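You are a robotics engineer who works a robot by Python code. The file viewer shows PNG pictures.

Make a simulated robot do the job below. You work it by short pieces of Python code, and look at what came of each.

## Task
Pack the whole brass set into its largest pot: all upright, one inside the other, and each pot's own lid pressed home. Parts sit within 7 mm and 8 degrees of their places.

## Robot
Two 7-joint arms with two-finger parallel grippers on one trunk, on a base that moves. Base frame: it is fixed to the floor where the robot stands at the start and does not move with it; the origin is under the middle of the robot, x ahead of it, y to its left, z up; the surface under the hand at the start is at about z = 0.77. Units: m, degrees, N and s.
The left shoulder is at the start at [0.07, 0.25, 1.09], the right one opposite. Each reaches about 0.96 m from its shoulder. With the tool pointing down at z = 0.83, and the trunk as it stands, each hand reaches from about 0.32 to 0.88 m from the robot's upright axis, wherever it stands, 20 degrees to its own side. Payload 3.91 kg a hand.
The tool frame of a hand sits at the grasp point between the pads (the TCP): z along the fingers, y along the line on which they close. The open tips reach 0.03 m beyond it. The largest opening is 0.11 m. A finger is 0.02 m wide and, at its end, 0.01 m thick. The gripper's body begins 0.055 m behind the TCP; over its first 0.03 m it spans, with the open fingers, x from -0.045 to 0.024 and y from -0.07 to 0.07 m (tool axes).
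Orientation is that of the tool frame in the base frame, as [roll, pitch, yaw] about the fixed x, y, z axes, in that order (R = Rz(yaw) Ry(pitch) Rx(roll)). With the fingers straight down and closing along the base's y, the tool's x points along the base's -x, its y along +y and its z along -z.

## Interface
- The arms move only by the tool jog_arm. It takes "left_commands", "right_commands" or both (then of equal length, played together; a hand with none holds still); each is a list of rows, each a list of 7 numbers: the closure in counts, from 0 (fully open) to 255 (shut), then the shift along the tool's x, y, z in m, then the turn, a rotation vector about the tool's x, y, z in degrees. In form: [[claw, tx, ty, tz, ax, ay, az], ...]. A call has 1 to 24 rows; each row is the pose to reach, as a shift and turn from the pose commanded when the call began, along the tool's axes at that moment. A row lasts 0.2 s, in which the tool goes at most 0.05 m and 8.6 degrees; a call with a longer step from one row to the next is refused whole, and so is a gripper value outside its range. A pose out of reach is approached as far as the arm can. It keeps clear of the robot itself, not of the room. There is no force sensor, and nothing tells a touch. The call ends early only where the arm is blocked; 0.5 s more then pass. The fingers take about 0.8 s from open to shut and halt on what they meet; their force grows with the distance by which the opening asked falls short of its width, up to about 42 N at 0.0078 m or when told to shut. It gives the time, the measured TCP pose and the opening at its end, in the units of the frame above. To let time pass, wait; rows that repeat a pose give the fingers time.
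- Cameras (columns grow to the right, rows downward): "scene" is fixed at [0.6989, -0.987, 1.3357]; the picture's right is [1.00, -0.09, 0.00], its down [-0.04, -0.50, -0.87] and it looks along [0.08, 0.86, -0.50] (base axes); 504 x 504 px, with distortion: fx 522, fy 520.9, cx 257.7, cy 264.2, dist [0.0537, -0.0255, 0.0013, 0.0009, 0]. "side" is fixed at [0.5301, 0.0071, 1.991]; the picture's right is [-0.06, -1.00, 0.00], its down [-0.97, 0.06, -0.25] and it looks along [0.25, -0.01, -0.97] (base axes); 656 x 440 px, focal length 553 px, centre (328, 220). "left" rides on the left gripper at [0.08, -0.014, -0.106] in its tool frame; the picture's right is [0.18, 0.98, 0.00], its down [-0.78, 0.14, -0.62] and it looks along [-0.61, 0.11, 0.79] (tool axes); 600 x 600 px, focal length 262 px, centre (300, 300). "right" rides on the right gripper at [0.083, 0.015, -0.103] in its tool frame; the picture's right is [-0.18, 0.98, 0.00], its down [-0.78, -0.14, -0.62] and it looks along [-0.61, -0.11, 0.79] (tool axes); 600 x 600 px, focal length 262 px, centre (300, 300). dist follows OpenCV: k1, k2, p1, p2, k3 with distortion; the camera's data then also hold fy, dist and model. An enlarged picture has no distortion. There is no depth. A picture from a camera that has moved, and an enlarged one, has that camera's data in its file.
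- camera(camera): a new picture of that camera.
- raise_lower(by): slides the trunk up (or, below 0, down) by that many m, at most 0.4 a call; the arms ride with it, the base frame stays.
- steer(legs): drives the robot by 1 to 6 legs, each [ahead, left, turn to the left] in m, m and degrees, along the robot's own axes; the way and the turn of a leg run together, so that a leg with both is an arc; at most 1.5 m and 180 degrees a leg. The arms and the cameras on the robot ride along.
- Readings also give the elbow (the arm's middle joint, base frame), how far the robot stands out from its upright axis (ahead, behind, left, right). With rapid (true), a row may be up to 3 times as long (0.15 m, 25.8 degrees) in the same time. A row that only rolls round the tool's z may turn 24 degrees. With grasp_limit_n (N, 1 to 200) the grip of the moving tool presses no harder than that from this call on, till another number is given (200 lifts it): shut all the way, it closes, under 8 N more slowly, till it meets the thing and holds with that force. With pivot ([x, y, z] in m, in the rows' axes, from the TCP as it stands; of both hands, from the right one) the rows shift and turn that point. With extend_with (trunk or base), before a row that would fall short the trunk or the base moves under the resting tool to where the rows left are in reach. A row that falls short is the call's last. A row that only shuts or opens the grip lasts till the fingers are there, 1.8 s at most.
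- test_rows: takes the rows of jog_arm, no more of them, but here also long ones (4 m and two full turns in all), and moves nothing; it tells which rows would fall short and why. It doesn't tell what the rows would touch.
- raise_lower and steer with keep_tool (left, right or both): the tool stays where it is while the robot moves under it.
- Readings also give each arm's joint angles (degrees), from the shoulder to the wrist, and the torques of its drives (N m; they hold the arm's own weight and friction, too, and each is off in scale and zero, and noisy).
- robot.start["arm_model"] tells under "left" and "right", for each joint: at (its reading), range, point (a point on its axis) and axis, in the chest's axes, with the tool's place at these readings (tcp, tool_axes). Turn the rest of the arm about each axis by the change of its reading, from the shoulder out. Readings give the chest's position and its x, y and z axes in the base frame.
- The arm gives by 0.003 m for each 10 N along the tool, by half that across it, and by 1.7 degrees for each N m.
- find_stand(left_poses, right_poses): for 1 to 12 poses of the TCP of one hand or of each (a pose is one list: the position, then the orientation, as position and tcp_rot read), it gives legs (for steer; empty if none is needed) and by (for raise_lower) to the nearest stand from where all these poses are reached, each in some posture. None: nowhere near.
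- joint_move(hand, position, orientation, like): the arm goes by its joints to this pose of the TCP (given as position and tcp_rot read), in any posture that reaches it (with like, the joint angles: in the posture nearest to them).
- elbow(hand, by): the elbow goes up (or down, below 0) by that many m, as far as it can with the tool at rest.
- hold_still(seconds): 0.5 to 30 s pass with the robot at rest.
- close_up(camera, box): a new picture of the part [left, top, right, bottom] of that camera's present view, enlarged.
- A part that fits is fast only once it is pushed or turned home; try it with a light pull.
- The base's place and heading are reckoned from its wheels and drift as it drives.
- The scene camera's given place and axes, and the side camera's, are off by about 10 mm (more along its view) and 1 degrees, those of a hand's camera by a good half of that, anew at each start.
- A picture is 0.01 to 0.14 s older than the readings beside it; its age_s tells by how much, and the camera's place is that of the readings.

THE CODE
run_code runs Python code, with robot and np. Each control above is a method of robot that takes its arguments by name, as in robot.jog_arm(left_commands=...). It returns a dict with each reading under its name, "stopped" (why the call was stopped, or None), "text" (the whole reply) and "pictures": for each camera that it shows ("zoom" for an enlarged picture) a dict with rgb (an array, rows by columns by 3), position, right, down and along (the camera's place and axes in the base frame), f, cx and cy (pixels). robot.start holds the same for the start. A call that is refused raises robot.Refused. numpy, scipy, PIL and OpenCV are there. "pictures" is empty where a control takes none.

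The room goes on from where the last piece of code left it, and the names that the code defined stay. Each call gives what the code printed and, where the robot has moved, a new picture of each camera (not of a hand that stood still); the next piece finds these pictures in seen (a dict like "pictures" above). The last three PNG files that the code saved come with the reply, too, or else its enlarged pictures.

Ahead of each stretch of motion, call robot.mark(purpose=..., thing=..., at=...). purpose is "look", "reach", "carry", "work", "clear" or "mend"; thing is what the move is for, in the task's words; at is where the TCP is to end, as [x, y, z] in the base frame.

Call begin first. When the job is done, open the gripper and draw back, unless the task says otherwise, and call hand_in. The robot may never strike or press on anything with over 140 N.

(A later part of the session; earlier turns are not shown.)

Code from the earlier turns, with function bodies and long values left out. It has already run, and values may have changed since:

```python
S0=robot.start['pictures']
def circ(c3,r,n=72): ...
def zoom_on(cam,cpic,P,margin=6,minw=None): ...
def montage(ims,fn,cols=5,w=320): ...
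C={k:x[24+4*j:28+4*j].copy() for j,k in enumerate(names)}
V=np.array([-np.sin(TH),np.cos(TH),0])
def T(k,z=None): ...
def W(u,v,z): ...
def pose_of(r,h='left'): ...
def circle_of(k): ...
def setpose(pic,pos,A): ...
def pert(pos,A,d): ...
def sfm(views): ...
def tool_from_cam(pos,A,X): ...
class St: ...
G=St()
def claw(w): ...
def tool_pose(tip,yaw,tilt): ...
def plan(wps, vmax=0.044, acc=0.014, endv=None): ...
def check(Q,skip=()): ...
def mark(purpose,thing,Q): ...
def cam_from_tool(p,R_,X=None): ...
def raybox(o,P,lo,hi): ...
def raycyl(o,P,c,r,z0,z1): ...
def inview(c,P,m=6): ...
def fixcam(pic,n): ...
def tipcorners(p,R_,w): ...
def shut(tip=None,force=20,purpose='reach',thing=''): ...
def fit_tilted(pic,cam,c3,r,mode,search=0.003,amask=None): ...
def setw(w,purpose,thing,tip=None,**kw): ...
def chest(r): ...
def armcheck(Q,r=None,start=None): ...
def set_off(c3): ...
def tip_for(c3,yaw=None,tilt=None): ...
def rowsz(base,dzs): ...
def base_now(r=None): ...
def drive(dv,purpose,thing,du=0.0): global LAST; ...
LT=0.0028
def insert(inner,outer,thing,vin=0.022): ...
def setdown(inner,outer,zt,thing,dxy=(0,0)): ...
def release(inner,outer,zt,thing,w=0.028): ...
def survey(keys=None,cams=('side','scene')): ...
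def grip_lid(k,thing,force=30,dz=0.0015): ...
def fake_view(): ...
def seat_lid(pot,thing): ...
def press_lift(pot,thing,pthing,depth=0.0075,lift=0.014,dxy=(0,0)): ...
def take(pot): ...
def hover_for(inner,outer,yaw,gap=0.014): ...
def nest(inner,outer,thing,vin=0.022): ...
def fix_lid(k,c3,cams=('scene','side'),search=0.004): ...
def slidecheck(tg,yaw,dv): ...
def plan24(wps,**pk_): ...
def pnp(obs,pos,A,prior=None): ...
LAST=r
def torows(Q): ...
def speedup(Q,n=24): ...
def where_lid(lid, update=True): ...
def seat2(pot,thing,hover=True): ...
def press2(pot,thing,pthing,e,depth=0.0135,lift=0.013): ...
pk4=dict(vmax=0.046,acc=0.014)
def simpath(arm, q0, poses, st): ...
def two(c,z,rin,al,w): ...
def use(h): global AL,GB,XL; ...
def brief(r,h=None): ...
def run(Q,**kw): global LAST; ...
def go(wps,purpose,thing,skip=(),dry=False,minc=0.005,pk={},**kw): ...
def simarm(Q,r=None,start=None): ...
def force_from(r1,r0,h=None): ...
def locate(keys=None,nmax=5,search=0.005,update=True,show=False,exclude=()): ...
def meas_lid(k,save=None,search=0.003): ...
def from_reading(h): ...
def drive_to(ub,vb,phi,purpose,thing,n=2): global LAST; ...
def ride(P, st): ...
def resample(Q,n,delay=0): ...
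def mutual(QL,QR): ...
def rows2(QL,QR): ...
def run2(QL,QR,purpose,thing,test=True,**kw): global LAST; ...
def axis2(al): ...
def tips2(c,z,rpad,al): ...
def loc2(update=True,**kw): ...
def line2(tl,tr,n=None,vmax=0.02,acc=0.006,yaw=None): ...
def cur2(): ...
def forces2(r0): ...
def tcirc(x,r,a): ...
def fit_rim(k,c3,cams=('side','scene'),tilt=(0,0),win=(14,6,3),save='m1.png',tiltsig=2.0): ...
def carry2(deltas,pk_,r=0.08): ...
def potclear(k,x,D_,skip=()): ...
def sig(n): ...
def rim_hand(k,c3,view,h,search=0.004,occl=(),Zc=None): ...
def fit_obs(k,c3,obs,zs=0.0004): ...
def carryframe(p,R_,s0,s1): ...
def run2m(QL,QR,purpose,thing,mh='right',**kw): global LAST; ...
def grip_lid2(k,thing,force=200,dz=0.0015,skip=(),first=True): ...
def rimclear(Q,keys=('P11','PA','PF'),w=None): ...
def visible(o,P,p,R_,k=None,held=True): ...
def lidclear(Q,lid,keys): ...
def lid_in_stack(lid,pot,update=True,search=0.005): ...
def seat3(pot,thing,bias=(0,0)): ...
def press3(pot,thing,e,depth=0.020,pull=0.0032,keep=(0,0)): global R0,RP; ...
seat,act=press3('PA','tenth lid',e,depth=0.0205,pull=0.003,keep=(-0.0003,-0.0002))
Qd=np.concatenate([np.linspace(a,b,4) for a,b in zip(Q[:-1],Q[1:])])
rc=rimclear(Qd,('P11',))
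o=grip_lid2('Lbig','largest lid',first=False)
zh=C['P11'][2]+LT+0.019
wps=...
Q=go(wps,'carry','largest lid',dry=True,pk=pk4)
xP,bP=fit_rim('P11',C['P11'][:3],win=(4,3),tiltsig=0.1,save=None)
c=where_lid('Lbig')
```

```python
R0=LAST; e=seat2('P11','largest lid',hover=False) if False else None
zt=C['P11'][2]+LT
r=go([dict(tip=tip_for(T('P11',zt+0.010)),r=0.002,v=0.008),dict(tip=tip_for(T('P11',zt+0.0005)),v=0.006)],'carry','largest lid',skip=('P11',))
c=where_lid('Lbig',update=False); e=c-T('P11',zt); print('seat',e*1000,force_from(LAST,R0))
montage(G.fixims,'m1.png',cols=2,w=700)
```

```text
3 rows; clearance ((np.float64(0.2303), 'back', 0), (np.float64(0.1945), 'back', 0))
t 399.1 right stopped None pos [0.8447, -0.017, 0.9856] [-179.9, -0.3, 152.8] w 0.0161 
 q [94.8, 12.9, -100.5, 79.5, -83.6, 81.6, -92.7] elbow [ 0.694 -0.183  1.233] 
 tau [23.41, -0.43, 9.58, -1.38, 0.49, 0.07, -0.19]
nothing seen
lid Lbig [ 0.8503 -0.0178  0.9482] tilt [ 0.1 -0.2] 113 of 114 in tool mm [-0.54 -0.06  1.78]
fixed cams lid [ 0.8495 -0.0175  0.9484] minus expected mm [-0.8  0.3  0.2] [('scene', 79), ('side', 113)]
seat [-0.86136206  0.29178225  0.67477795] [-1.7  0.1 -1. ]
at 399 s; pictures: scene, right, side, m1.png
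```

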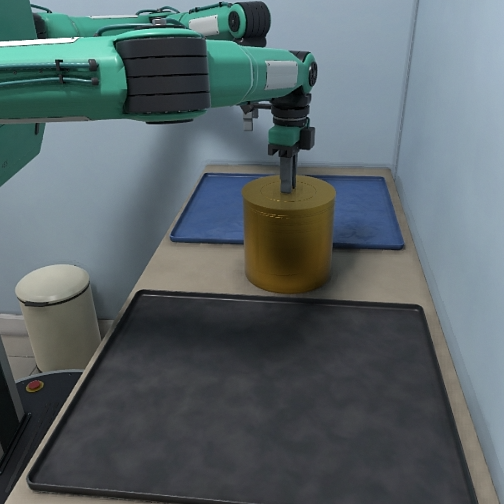

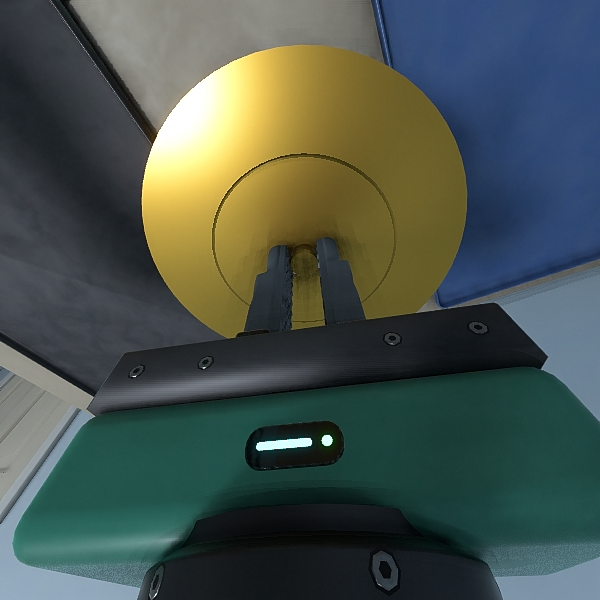

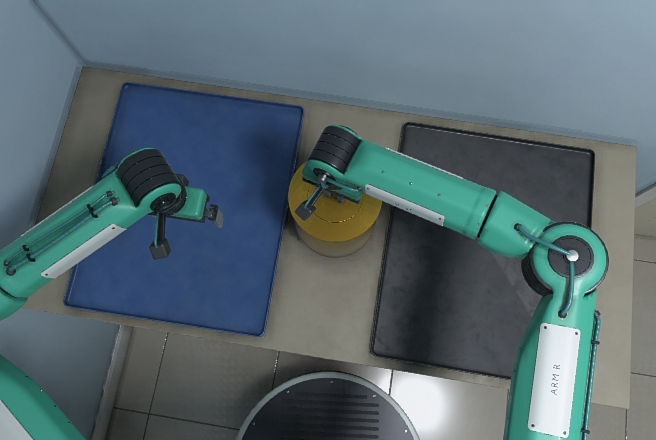

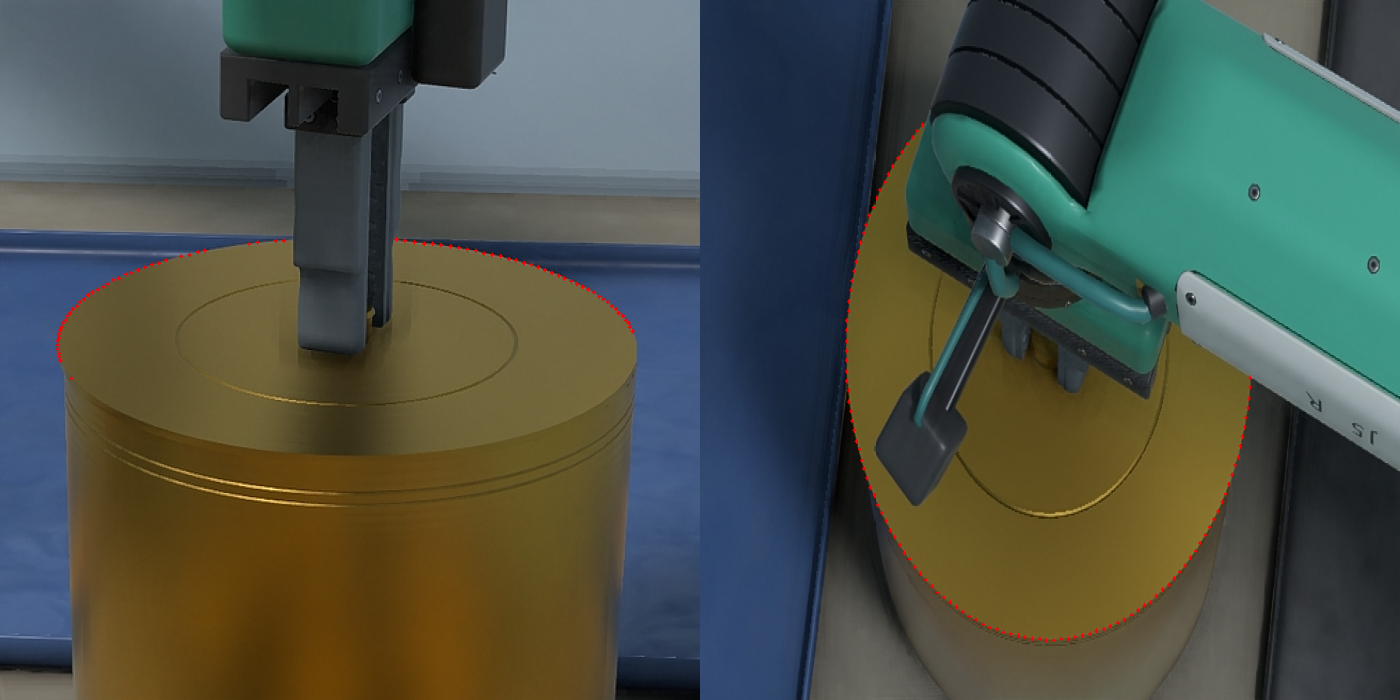

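```python
R0=LAST; lid0=G.lid.copy(); seat=G.tip-e+[0.0002,0,0]; act=G.tip+G.err-e+[0.0002,0,0]; depth=0.021
Q=rowsz(seat,[-0.001,-0.45*depth,-0.8*depth,-depth]); mark('work','largest lid',Q); r=run(Q); RP=LAST
f=force_from(LAST,R0); print('PRESS force',f); tc=G.tip.copy()
G.tip=act-[0,0,0.0013]; G.lid=lid0*[1,1,0.3]; cP=where_lid('Lbig',update=False); G.tip=tc; print('pressed',(cP-T('P11',zt))*1000)
assert not r['stopped'] and f[2]<-25
sl=np.array([0,0,G.lid[2]-lid0[2]]); seat=seat+sl; act=act+sl
Q=rowsz(seat,[-0.4*depth,0.0,0.003]); mark('work','largest lid',Q); r=run(Q); tc=G.tip.copy()
print('PULL force',force_from(LAST,R0),'dz',LAST['right_position'][2]-RP['right_position'][2])
G.tip=act.copy(); cQ=where_lid('Lbig',update=False); G.tip=tc; print('pulled - pressed',(cQ-cP)*1000)
montage(G.fixims,'m1.png',cols=2,w=700)
```

```text
t 400.2 right stopped None pos [0.8444, -0.0166, 0.9852] [179.9, 0.1, 152.8] w 0.0162 
 q [94.2, 12.6, -100.5, 78.7, -84.1, 81.2, -93.1] elbow [ 0.693 -0.18   1.229] 
 tau [2.79, -3.64, -4.01, 0.14, 0.49, -0.66, -0.18]
PRESS force [  1.1   3.5 -38.4]
nothing seen
lid Lbig [ 0.8507 -0.0178  0.9479] tilt [-0.02 -0.01] 114 of 114 in tool mm [-0.69 -0.07  0.31]
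fixed cams lid [ 0.8504 -0.0178  0.9479] minus expected mm [-0.2  0.   0. ] [('scene', 99), ('side', 113)]
pressed [ 0.09918795 -0.07351302  0.19766383]
t 401.0 right stopped None pos [0.8445, -0.0166, 0.9853] [-180.0, -0.2, 152.8] w 0.0161 
 q [94.6, 13.0, -100.4, 79.6, -84.0, 81.5, -92.6] elbow [ 0.694 -0.18   1.226] 
 tau [26.62, -0.27, 12.39, -4.34, 0.15, 0.18, -0.16]
PULL force [ 2.5 -0.4  6.8] dz 9.999999999998899e-05
nothing seen
lid Lbig [ 0.8507 -0.0178  0.9477] tilt [ 0.1  -0.05] 113 of 113 in tool mm [-0.7  -0.04  0.33]
fixed cams lid [ 0.8504 -0.0178  0.948 ] minus expected mm [-0.2 -0.   0.2] [('scene', 100), ('side', 112)]
pulled - pressed [0.03162791 0.00251661 0.01967786]
at 401 s; pictures: scene, side, m1.png
```

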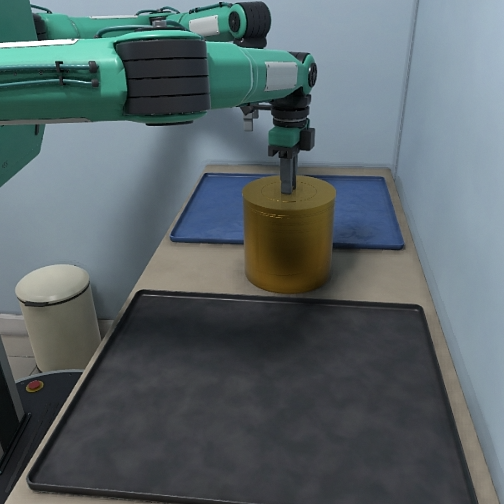

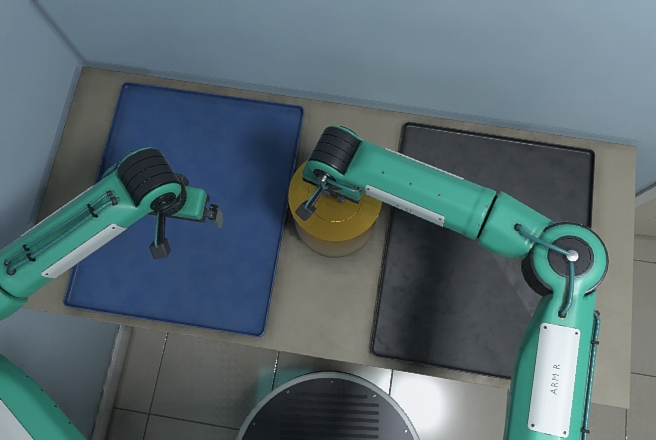

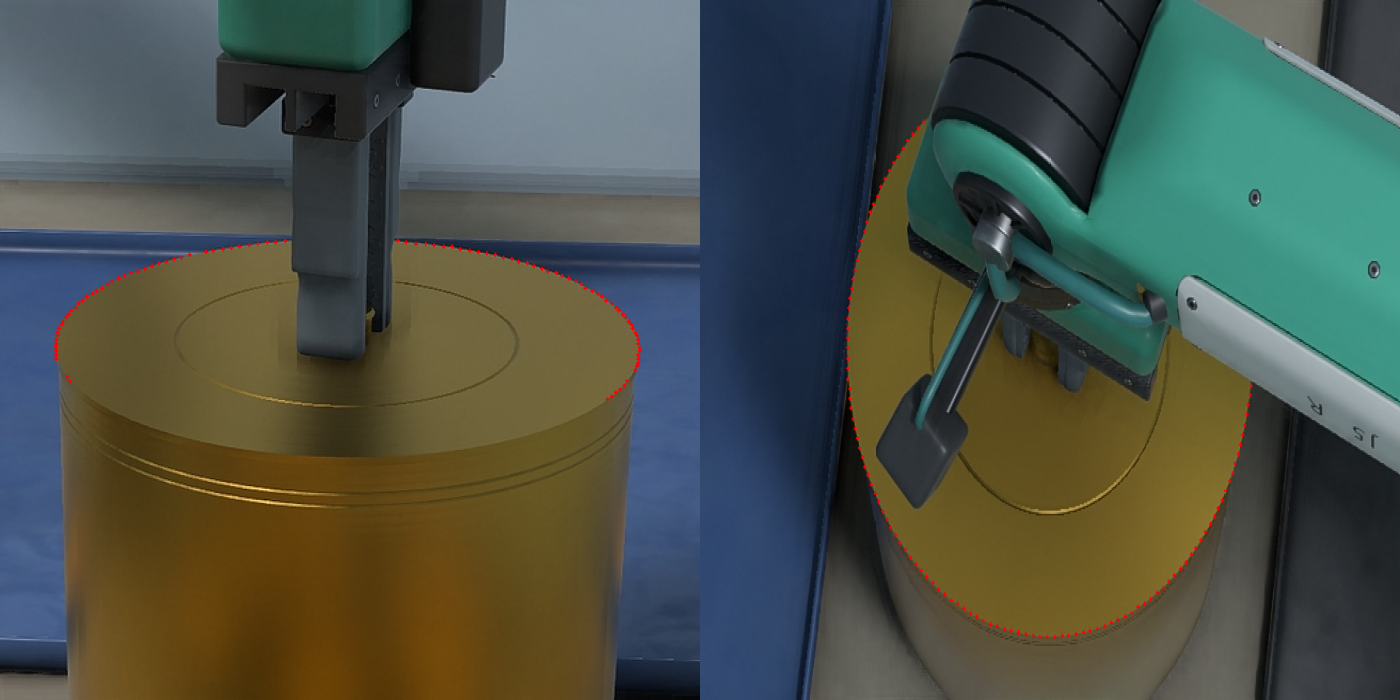

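```python
r=setw(0.04,'clear','largest lid'); G.held=None; G.tip=act+[0,0,0.003]
wps=[dict(tip=G.tip*[1,1,0]+[0,0,1.015],w=0.06,r=0.035),dict(tip=W(.73,-.10,1.02),w=0.11)]
Q=go(wps,'clear','largest lid',skip=('P11',),dry=True,pk=pk4); armcheck(Q)
r=go(wps,'clear','largest lid',skip=('P11',),pk=pk4)
cF=fix_lid('Lbig',T('P11',zt),search=0.003)
ims=[]
for n in ('scene','side'):
    z=zoom_on(n,fixcam(S0[n],n),np.r_[circ(T('P11',0.97),0.11),circ(T('P11',0.76),0.11)]); ims.append(z['rgb'])
montage(ims,'m1.png',cols=2,w=750)
print(LAST['left_width'],LAST['right_width'],LAST['left_position'],LAST['right_position'])
try:
    montage([robot.start['pictures']['side']['rgb'],robot.camera(camera='side')['pictures']['side']['rgb']],'m2.png',cols=2,w=750)
except Exception as ex: print(ex)
```

```text
t 402.5 right stopped None pos [0.8437, -0.0192, 0.9856] [-179.9, -0.3, 152.9] w 0.04 
 q [94.6, 13.2, -100.3, 79.8, -83.9, 81.6, -92.7] elbow [ 0.693 -0.185  1.23 ] 
 tau [23.51, 0.39, 9.35, -2.35, 0.17, 0.0, -0.18]
12 rows; clearance ((np.float64(0.2306), 'back', 2), (9,))
arm clearance (0.184, 'P11', 0, 3) end q [104.  55. -99. 118. -82.  88. -96.] elbow [ 0.58  -0.439  1.252] limit margins [66. 36. 47. 26. 81. 27. 76.]
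12 rows; clearance ((np.float64(0.2306), 'back', 2), (9,))
t 406.0 right stopped None pos [0.6883, -0.2536, 1.0548] [-179.7, 0.1, 152.9] w 0.1081 
 q [103.8, 54.2, -99.3, 118.0, -82.3, 88.1, -95.5] elbow [ 0.575 -0.439  1.258] 
 tau [15.75, -3.7, 9.04, -3.72, 0.26, 0.16, -0.13]
fixed cams lid [ 0.8504 -0.0178  0.9479] minus expected mm [ 0.  -0.   0.2] [('scene', 111), ('side', 180)]
0.1078 0.1081 [0.7975, 0.2548, 1.0489] [0.6883, -0.2536, 1.0548]
at 406 s; pictures: scene, right, side, m1.png, m2.png
```

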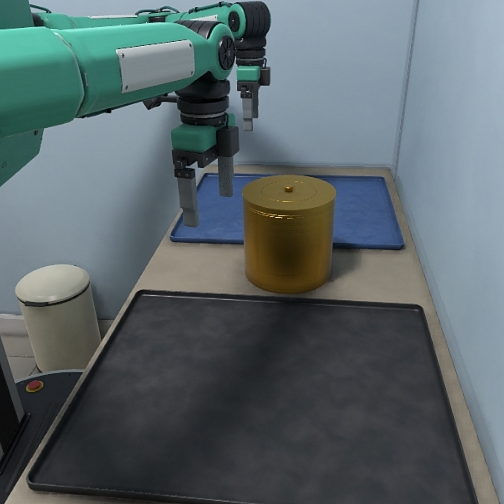

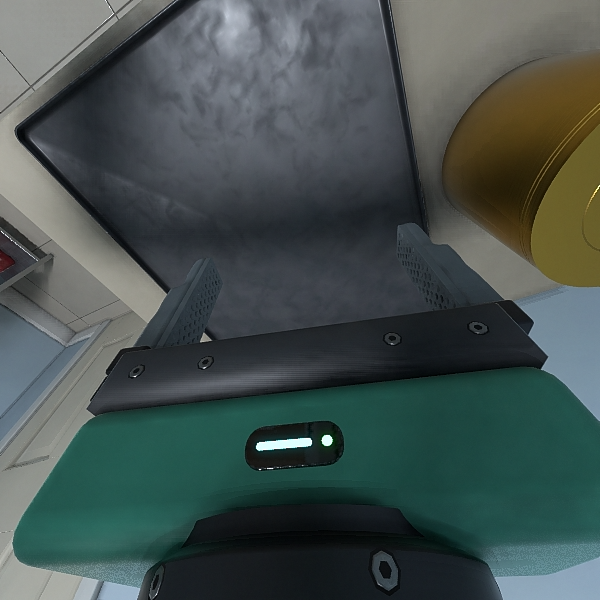

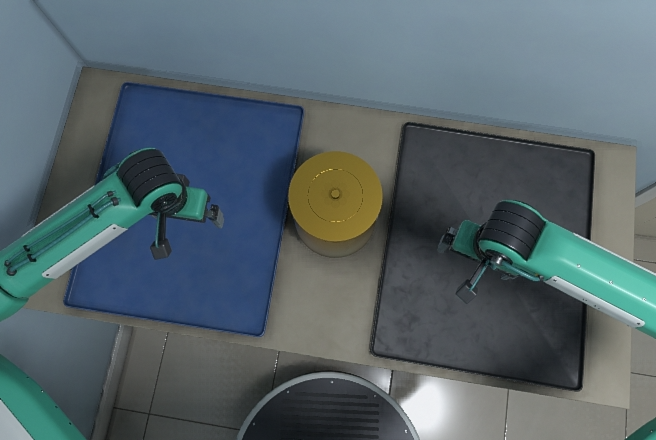

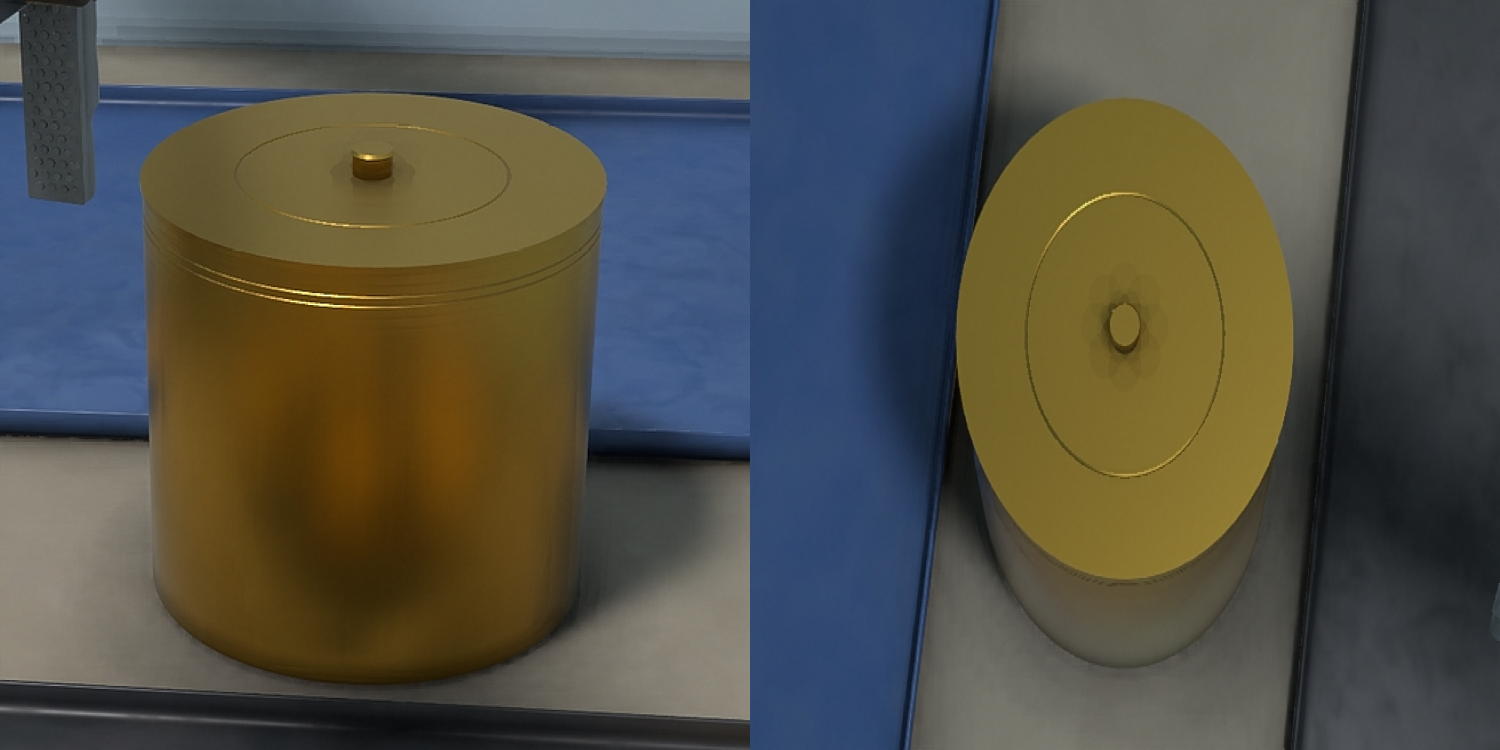

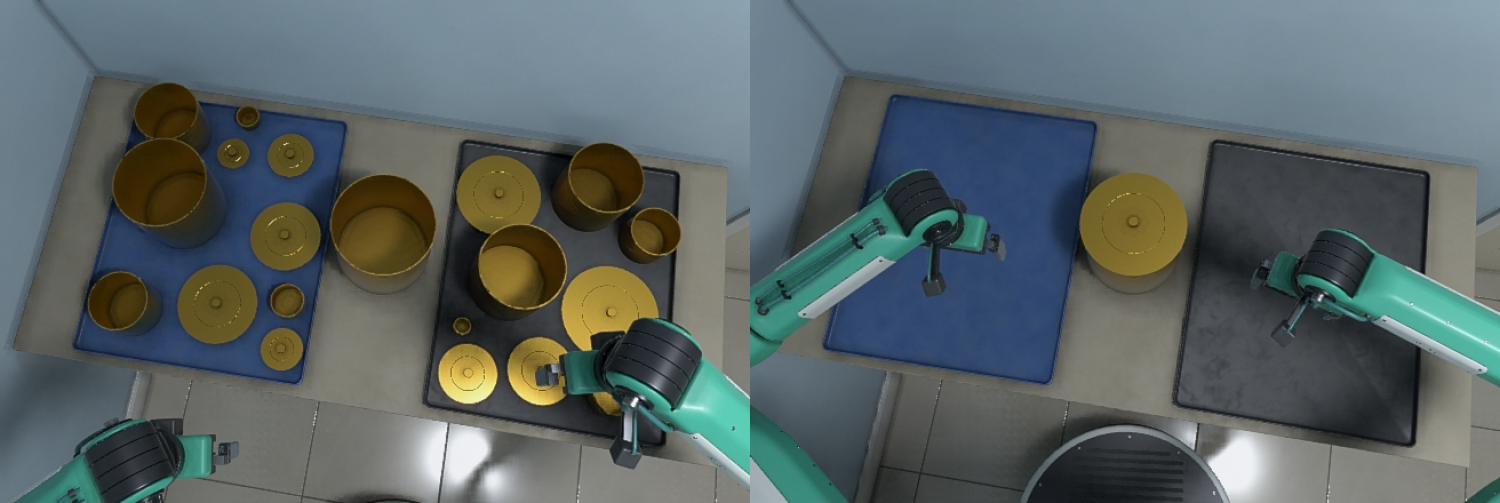

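Request:
hand_in()

```text
Handed in.
```

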